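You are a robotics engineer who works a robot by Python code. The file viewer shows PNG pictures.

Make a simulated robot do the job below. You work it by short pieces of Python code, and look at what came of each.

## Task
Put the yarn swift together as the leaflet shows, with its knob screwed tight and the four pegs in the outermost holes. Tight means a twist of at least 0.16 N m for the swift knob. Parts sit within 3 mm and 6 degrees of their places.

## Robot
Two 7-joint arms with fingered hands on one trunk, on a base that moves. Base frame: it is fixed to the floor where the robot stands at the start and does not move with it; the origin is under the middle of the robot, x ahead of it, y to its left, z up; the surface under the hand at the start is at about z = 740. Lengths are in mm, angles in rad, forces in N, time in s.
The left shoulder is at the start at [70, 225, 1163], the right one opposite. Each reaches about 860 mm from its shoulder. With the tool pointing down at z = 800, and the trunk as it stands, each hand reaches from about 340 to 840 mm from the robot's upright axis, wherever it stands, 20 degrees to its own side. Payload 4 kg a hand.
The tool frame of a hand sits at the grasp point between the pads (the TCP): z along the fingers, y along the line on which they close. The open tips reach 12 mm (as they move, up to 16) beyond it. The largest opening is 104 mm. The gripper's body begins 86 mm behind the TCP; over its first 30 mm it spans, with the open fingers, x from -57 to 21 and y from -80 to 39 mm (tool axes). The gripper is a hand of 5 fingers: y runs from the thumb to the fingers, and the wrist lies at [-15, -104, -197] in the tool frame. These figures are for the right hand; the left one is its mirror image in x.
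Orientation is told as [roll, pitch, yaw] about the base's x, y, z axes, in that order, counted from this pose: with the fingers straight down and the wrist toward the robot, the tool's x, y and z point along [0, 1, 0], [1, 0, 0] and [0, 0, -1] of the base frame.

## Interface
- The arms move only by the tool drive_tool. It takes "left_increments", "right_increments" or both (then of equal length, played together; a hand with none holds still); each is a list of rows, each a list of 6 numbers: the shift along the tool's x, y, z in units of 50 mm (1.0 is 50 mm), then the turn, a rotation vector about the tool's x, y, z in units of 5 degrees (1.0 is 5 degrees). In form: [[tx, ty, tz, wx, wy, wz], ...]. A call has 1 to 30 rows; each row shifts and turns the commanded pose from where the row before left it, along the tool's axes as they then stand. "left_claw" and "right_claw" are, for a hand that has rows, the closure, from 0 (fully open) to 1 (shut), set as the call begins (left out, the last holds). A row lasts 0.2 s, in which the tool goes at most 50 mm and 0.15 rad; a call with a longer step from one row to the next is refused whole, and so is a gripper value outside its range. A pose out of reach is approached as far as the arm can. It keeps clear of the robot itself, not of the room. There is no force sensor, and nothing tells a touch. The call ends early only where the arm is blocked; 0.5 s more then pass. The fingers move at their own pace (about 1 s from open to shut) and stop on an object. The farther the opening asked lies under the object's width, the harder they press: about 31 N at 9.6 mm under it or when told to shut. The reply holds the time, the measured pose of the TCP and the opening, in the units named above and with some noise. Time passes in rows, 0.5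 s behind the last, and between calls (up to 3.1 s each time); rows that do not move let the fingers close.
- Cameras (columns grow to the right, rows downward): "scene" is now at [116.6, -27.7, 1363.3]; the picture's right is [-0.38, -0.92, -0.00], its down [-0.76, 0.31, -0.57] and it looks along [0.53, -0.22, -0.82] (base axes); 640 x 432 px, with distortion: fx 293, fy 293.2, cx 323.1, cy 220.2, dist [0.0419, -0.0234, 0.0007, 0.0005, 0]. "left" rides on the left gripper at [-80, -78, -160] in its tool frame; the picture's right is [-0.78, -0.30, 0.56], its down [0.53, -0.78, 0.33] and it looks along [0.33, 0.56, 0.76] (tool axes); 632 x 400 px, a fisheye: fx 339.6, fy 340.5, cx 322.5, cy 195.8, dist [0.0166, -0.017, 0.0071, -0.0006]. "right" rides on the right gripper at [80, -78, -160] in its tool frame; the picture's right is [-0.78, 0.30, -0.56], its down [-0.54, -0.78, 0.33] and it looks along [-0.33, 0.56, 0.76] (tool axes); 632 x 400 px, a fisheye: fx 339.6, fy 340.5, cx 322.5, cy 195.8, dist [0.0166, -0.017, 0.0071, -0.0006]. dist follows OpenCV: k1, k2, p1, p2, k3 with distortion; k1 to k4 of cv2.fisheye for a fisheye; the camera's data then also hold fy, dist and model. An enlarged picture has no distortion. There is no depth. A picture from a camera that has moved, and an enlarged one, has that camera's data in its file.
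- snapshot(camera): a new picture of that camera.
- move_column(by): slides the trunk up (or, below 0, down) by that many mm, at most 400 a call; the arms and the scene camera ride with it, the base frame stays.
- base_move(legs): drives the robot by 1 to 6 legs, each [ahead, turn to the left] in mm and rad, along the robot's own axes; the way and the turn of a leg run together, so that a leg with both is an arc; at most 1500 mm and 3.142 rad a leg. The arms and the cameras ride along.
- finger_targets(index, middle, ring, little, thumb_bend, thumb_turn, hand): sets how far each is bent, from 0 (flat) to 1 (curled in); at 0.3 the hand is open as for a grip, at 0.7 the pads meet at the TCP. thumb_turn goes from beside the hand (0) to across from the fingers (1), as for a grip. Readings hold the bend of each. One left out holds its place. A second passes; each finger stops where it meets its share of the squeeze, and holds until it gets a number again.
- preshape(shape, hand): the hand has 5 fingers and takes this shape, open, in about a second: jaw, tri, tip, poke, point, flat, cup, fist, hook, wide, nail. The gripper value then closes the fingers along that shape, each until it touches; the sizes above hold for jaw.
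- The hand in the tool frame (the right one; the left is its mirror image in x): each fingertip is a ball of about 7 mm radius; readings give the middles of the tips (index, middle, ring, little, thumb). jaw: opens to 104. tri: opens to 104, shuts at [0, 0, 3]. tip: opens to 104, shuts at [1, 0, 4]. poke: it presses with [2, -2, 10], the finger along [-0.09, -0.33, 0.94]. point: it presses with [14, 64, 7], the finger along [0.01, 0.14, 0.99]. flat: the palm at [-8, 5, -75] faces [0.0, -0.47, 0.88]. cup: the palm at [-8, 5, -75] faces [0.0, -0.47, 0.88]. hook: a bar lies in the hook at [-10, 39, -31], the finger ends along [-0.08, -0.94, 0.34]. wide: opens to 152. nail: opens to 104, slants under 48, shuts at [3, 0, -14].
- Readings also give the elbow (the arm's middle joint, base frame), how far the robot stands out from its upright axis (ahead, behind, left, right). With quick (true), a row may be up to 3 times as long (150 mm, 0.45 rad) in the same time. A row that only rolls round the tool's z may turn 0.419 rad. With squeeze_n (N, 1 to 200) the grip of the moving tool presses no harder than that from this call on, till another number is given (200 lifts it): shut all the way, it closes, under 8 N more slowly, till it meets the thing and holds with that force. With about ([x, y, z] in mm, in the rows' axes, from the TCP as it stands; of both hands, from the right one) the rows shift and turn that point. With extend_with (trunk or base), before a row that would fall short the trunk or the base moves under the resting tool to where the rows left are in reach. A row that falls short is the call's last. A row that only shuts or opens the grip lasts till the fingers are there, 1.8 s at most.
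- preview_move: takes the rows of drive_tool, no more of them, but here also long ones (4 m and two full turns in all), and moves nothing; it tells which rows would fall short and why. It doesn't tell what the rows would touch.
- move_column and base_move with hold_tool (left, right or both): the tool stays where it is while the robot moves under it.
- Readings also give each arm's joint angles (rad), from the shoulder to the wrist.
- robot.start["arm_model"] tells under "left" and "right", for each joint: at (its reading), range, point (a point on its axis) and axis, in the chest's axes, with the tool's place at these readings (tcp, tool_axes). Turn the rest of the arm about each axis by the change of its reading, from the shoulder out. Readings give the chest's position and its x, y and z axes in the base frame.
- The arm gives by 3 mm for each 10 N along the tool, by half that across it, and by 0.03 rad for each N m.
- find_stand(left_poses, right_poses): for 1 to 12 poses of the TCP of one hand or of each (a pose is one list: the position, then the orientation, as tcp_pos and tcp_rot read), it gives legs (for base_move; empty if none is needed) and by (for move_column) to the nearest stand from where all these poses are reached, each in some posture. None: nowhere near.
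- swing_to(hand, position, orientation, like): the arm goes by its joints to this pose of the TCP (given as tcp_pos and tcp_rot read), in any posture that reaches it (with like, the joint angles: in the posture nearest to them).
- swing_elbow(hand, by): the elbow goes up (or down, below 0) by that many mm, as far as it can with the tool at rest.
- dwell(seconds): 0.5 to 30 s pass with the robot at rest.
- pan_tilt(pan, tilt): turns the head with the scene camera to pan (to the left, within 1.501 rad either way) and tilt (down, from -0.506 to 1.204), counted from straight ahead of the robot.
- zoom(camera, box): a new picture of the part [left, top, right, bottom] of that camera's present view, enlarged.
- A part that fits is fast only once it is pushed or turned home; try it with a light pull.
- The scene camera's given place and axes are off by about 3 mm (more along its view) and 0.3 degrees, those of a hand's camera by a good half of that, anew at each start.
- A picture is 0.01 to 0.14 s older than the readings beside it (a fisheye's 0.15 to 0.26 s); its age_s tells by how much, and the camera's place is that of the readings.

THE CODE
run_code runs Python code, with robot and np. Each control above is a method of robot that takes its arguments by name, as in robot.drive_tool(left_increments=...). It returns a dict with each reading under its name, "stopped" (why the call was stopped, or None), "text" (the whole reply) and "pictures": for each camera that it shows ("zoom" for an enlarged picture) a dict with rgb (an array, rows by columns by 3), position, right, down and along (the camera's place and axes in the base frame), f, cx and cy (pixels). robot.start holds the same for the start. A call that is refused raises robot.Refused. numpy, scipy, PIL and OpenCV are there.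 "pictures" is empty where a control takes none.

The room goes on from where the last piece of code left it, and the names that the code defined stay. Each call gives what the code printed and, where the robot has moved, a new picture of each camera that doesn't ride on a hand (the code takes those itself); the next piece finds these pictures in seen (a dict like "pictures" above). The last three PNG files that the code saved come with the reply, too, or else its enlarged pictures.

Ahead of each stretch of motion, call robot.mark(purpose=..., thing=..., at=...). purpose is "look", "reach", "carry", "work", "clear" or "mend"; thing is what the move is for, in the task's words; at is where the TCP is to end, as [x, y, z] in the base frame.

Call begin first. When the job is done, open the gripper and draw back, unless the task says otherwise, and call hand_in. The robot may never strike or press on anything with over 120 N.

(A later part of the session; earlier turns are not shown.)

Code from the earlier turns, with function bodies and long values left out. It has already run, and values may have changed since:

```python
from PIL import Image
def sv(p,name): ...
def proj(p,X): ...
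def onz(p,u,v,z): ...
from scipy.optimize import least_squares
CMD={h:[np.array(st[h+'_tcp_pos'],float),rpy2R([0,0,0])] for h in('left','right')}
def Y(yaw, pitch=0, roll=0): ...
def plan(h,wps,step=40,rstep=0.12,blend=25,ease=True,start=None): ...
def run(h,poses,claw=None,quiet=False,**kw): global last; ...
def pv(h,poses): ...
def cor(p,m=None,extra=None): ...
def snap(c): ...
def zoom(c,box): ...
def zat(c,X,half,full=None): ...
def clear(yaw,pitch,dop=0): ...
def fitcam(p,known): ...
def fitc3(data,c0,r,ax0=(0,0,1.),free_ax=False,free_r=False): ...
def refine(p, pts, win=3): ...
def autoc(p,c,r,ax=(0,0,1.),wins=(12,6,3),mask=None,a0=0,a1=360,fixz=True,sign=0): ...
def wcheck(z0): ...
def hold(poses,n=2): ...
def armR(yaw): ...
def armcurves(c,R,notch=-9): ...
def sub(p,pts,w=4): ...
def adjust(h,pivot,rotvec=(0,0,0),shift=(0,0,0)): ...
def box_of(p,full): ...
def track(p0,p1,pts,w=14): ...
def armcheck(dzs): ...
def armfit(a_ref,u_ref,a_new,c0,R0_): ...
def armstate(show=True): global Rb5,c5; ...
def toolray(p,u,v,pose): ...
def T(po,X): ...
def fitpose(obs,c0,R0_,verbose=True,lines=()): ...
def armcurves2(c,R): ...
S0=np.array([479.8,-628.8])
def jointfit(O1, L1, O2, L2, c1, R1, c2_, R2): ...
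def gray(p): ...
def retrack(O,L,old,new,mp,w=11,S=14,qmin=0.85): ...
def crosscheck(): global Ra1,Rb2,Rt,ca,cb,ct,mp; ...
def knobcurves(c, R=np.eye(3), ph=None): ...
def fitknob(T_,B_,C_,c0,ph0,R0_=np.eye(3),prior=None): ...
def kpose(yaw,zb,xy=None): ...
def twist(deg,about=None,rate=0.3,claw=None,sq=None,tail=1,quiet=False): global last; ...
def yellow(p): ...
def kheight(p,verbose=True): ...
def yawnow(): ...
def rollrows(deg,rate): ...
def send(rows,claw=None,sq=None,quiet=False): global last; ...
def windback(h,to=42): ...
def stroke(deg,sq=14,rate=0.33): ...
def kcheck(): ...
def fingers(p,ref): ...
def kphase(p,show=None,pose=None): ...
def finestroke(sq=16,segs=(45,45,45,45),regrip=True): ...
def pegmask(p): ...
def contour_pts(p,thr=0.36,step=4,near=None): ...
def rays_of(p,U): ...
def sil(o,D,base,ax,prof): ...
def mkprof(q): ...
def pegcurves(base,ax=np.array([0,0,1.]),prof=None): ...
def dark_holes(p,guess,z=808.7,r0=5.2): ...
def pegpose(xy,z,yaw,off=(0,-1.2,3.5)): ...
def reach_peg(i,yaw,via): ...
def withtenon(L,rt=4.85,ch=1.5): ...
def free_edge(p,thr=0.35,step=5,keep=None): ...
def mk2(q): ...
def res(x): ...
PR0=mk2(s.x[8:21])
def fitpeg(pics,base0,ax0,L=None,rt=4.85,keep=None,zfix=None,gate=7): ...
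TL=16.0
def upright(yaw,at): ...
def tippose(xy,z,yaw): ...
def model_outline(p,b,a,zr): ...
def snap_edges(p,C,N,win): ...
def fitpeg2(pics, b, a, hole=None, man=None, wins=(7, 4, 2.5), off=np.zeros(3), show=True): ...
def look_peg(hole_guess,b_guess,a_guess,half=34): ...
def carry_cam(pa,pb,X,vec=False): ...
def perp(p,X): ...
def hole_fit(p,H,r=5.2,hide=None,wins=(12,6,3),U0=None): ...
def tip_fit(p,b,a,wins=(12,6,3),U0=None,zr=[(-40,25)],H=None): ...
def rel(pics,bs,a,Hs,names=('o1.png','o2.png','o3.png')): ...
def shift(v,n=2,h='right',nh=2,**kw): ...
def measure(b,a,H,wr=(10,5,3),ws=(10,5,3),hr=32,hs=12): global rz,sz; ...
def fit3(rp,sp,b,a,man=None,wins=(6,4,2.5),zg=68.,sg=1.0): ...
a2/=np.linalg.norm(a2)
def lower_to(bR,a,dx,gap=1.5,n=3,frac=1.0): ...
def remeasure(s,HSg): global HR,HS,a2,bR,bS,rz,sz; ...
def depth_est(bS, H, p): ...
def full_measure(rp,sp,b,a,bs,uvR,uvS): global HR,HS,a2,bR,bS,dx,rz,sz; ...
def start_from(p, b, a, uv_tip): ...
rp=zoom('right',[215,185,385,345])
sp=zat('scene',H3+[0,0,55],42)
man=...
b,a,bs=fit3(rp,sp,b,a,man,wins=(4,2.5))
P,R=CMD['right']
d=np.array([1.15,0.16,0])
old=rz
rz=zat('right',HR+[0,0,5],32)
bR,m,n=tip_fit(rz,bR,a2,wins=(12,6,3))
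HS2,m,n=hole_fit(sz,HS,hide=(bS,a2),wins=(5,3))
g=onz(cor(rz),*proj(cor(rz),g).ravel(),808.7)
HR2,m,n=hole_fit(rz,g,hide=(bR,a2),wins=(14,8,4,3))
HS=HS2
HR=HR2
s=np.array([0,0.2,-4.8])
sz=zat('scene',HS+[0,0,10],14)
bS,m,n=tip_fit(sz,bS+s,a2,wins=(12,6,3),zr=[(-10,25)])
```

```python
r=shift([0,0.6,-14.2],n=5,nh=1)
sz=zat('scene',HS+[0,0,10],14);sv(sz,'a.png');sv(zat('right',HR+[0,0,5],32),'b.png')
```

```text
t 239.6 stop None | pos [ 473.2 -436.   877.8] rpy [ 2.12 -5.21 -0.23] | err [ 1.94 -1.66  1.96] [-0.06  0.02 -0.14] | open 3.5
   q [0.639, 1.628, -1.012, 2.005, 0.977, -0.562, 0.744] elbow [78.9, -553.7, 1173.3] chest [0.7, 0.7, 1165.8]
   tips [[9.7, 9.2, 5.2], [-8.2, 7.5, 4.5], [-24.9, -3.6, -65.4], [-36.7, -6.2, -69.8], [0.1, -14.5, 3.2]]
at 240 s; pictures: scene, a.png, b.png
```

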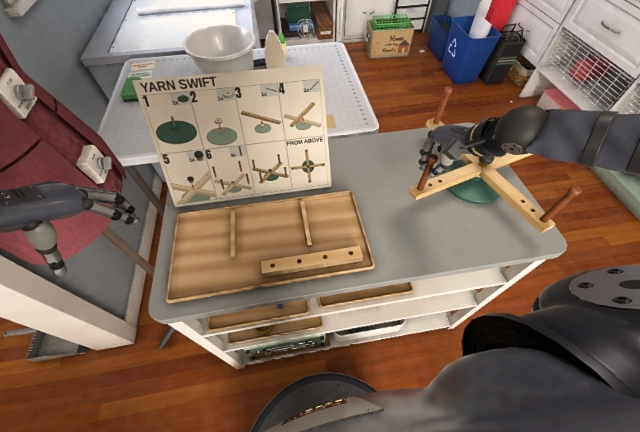

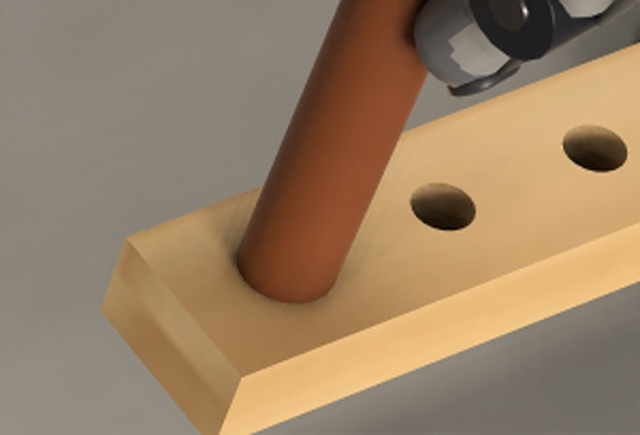

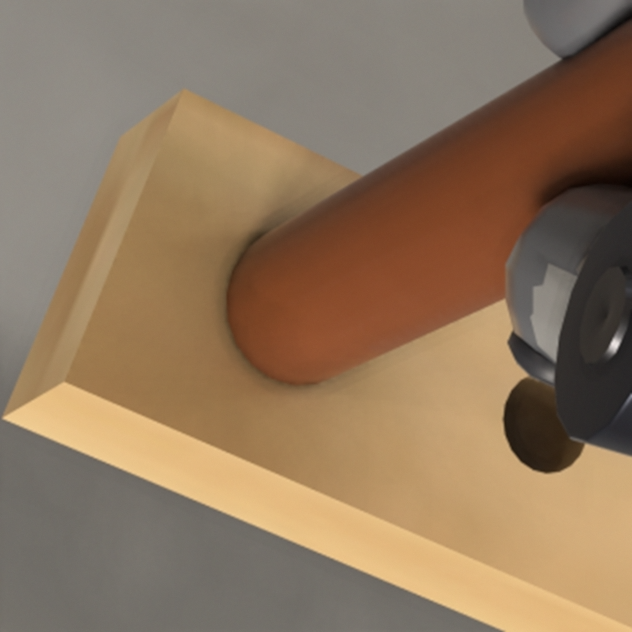

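```python
P,R=CMD['right']
Pe=np.array([465,-435,1090.])
poses=plan('right',[(P+[0,0,45],R,28),(P+[0,0,100],R),(Pe,Y(0,-10))],step=45,rstep=0.1)
t=pv('right',poses);print(t[:200])
if t.startswith('every'):
    robot.mark(purpose='clear',thing='peg',at=Pe.tolist())
    r=run('right',[(P,R)],claw=0.5)
    if r['right_opening']>45:
        r=run('right',poses[:3],quiet=True) if False else run('right',hold(poses,1))
        sv(zat('scene',np.array([480,-629,840.]),115),'a.png');sv(snap('right'),'b.png')
```

```text
every row is in reach
right fingertips at the last pose, as now bent (base frame): [[475.0, -427.0, 1088.0], [473.0, -444.0, 1089.0], [450.0, -461.0, 1155.0], [447.0, -473.0, 1160.0], [452.0, -436.0, 
t 241.5 stop None | pos [ 473.  -436.   877.8] rpy [ 2.12 -5.21 -0.23] | err [ 1.74 -1.66  1.96] [-0.06  0.02 -0.14] | open 51.9
   q [0.639, 1.628, -1.012, 2.005, 0.977, -0.562, 0.745] elbow [78.9, -553.7, 1173.3] chest [0.6, 0.8, 1165.8]
   tips [[8.9, 32.7, 3.6], [-7.5, 33.0, 3.9], [-24.8, -7.2, -56.0], [-35.9, -7.9, -62.5], [-0.1, -34.1, 3.1]]
t 243.5 stop None | pos [ 468.  -433.3 1090.2] rpy [  0.   -10.03   0.  ] | err [3.  1.7 0.2] [-0.   -0.03  0.  ] | open 51.9
   q [0.948, 1.738, -0.681, 2.082, 1.443, -1.011, 0.48] elbow [45.3, -554.7, 1202.8] chest [0.7, 0.8, 1167.3]
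   tips [[8.9, 32.7, 3.6], [-7.5, 33.0, 3.9], [-24.8, -7.2, -56.0], [-35.9, -7.9, -62.5], [-0.1, -34.1, 3.1]]
at 244 s; pictures: scene, a.png, b.png
```

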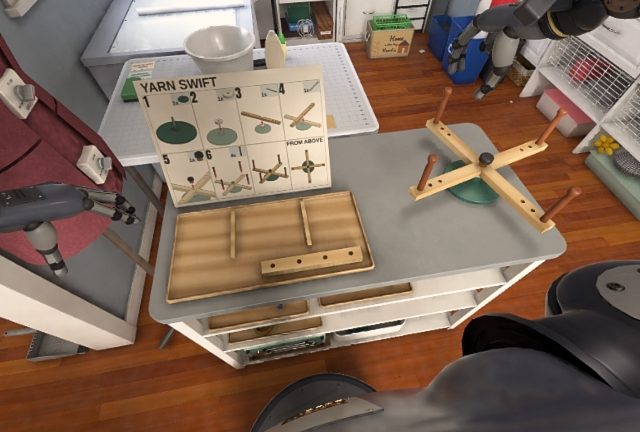

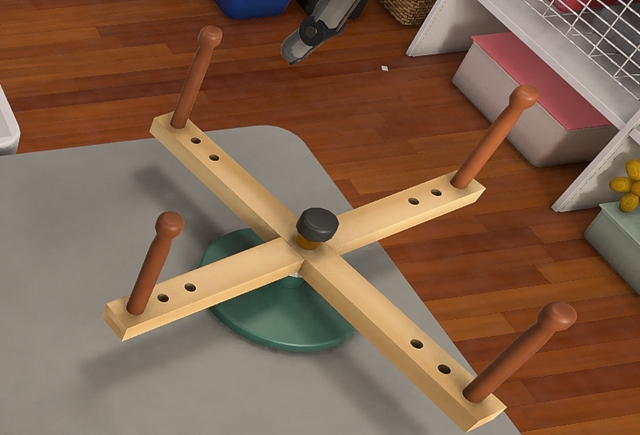

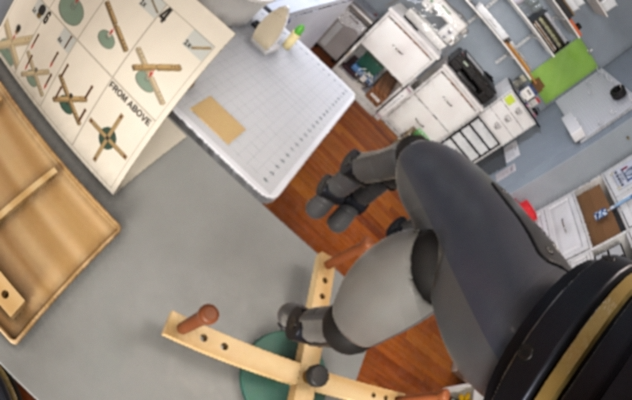

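```python
ims=[]
up=np.array([0,0,1.])
for Hh_ in [(488.7,-823.8),(674.3,-619.6),(285.2,-640),(471.8,-435.3)]:
    p=zat('scene',np.r_[Hh_,862],45);b0=np.r_[Hh_,808.7]
    d,E=perp(p,b0);x=np.zeros(3)
    for w in (8,4,2.5):
        bb=b0+x[:2]@E;aa=up+x[2]*E[0];aa/=np.linalg.norm(aa)
        o,D=rays_of(p,snap_edges(p,*model_outline(p,bb,aa,[(-0.5,135)]),w))
        x=least_squares(lambda x:sil(o,D,b0+x[:2]@E,(up+x[2]*E[0])/np.linalg.norm(up+x[2]*E[0]),PR0),x+1e-3,loss='cauchy',f_scale=.2,x_scale=[1,1,.01]).x
    print(Hh_,'shift',x[:2].round(2),'lean deg',np.degrees(x[2]).round(1))
    ims.append(np.asarray(zat('scene',np.r_[Hh_,818],16)['rgb'])[:432,:640])
Image.fromarray(np.vstack([np.hstack(ims[:2]),np.hstack(ims[2:])]).astype(np.uint8)).save('a.png')
sv(zat('scene',np.r_[S0[:2],810],26),'b.png')
sv(zoom('scene',[135,60,345,210]),'c.png')
```

```text
(488.7, -823.8) shift [0.5  0.03] lean deg -0.1
(674.3, -619.6) shift [-0.7  -0.03] lean deg 0.0
(285.2, -640) shift [-0.68  0.65] lean deg 0.1
(471.8, -435.3) shift [-0.67  1.15] lean deg -0.1
at 244 s; pictures: a.png, b.png, c.png
```

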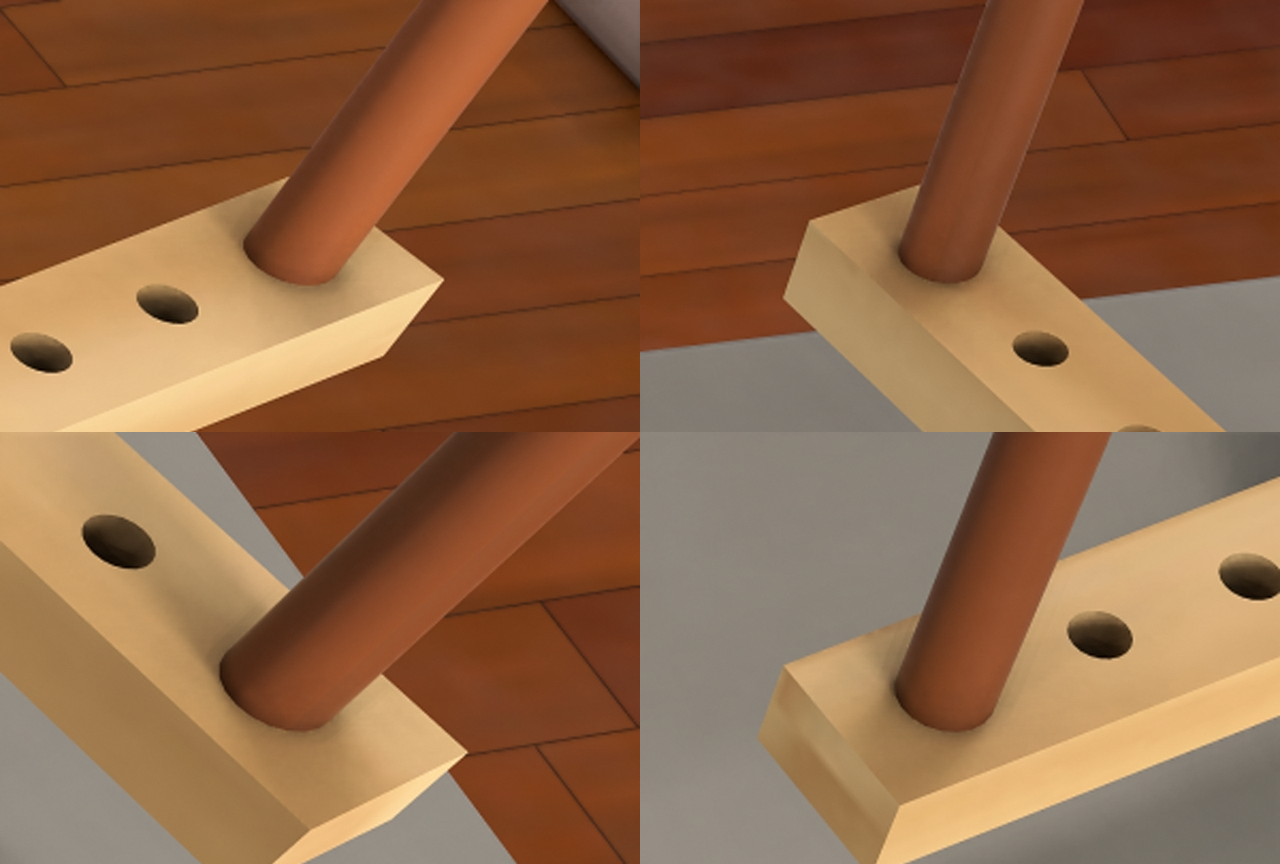

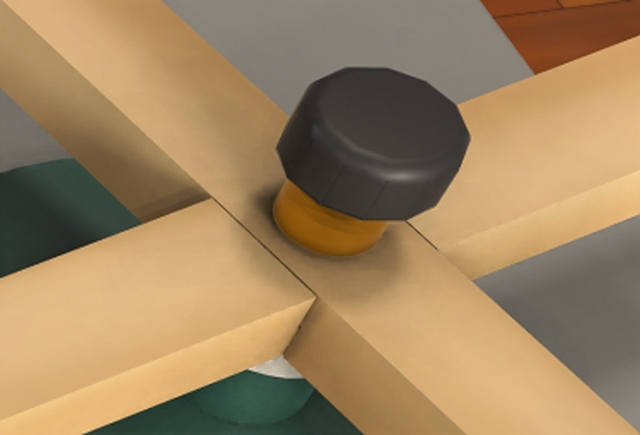

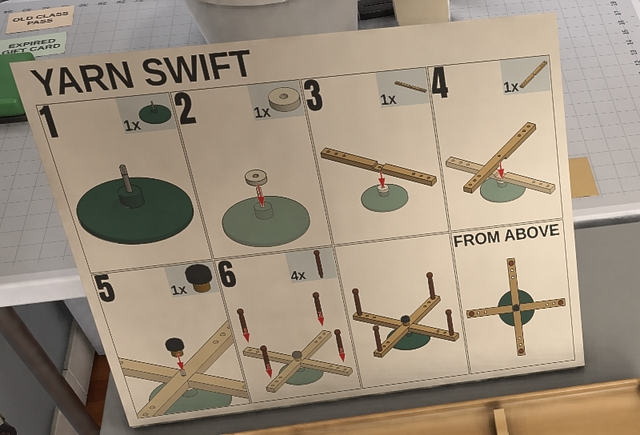

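```python
robot.mark(purpose='clear',thing='yarn swift',at=CMD['right'][0].round().tolist())
r=run('right',[tuple(CMD['right'])],claw=0)
sv(zat('scene',np.array([480,-629,840.]),115),'a.png')
```

```text
t 244.7 stop None | pos [ 467.8 -433.3 1090.3] rpy [  0.   -10.03   0.  ] | err [2.8 1.7 0.3] [-0.   -0.03  0.  ] | open 102.9
   q [0.948, 1.738, -0.681, 2.082, 1.443, -1.011, 0.48] elbow [45.3, -554.7, 1202.8] chest [0.5, 0.9, 1167.3]
   tips [[9.2, 57.0, 3.7], [-9.2, 59.4, 4.5], [-24.8, -7.2, -56.0], [-35.9, -7.9, -62.5], [-0.8, -60.0, 2.4]]
at 245 s; pictures: scene, a.png
```

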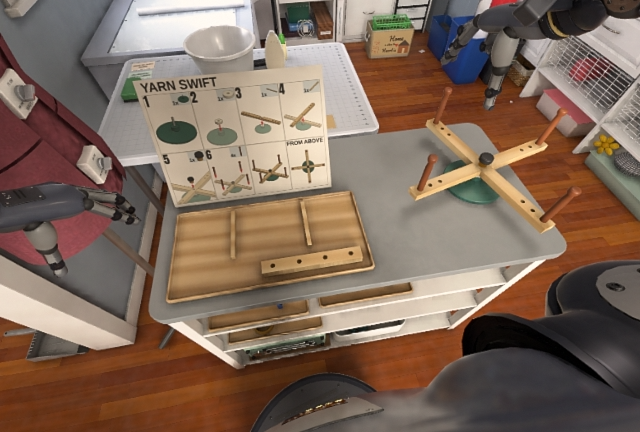

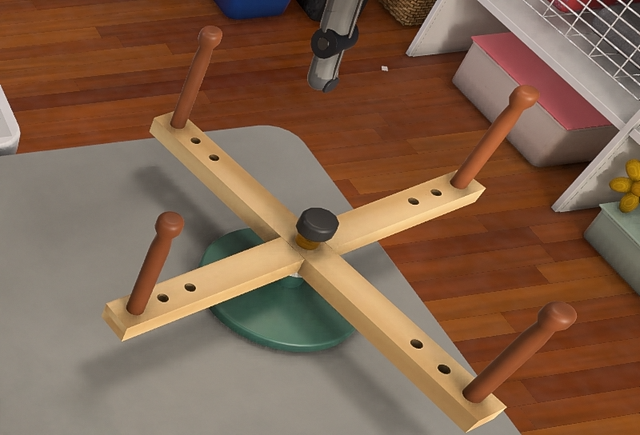

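Request:
hand_in()

```text
Handed in.
```

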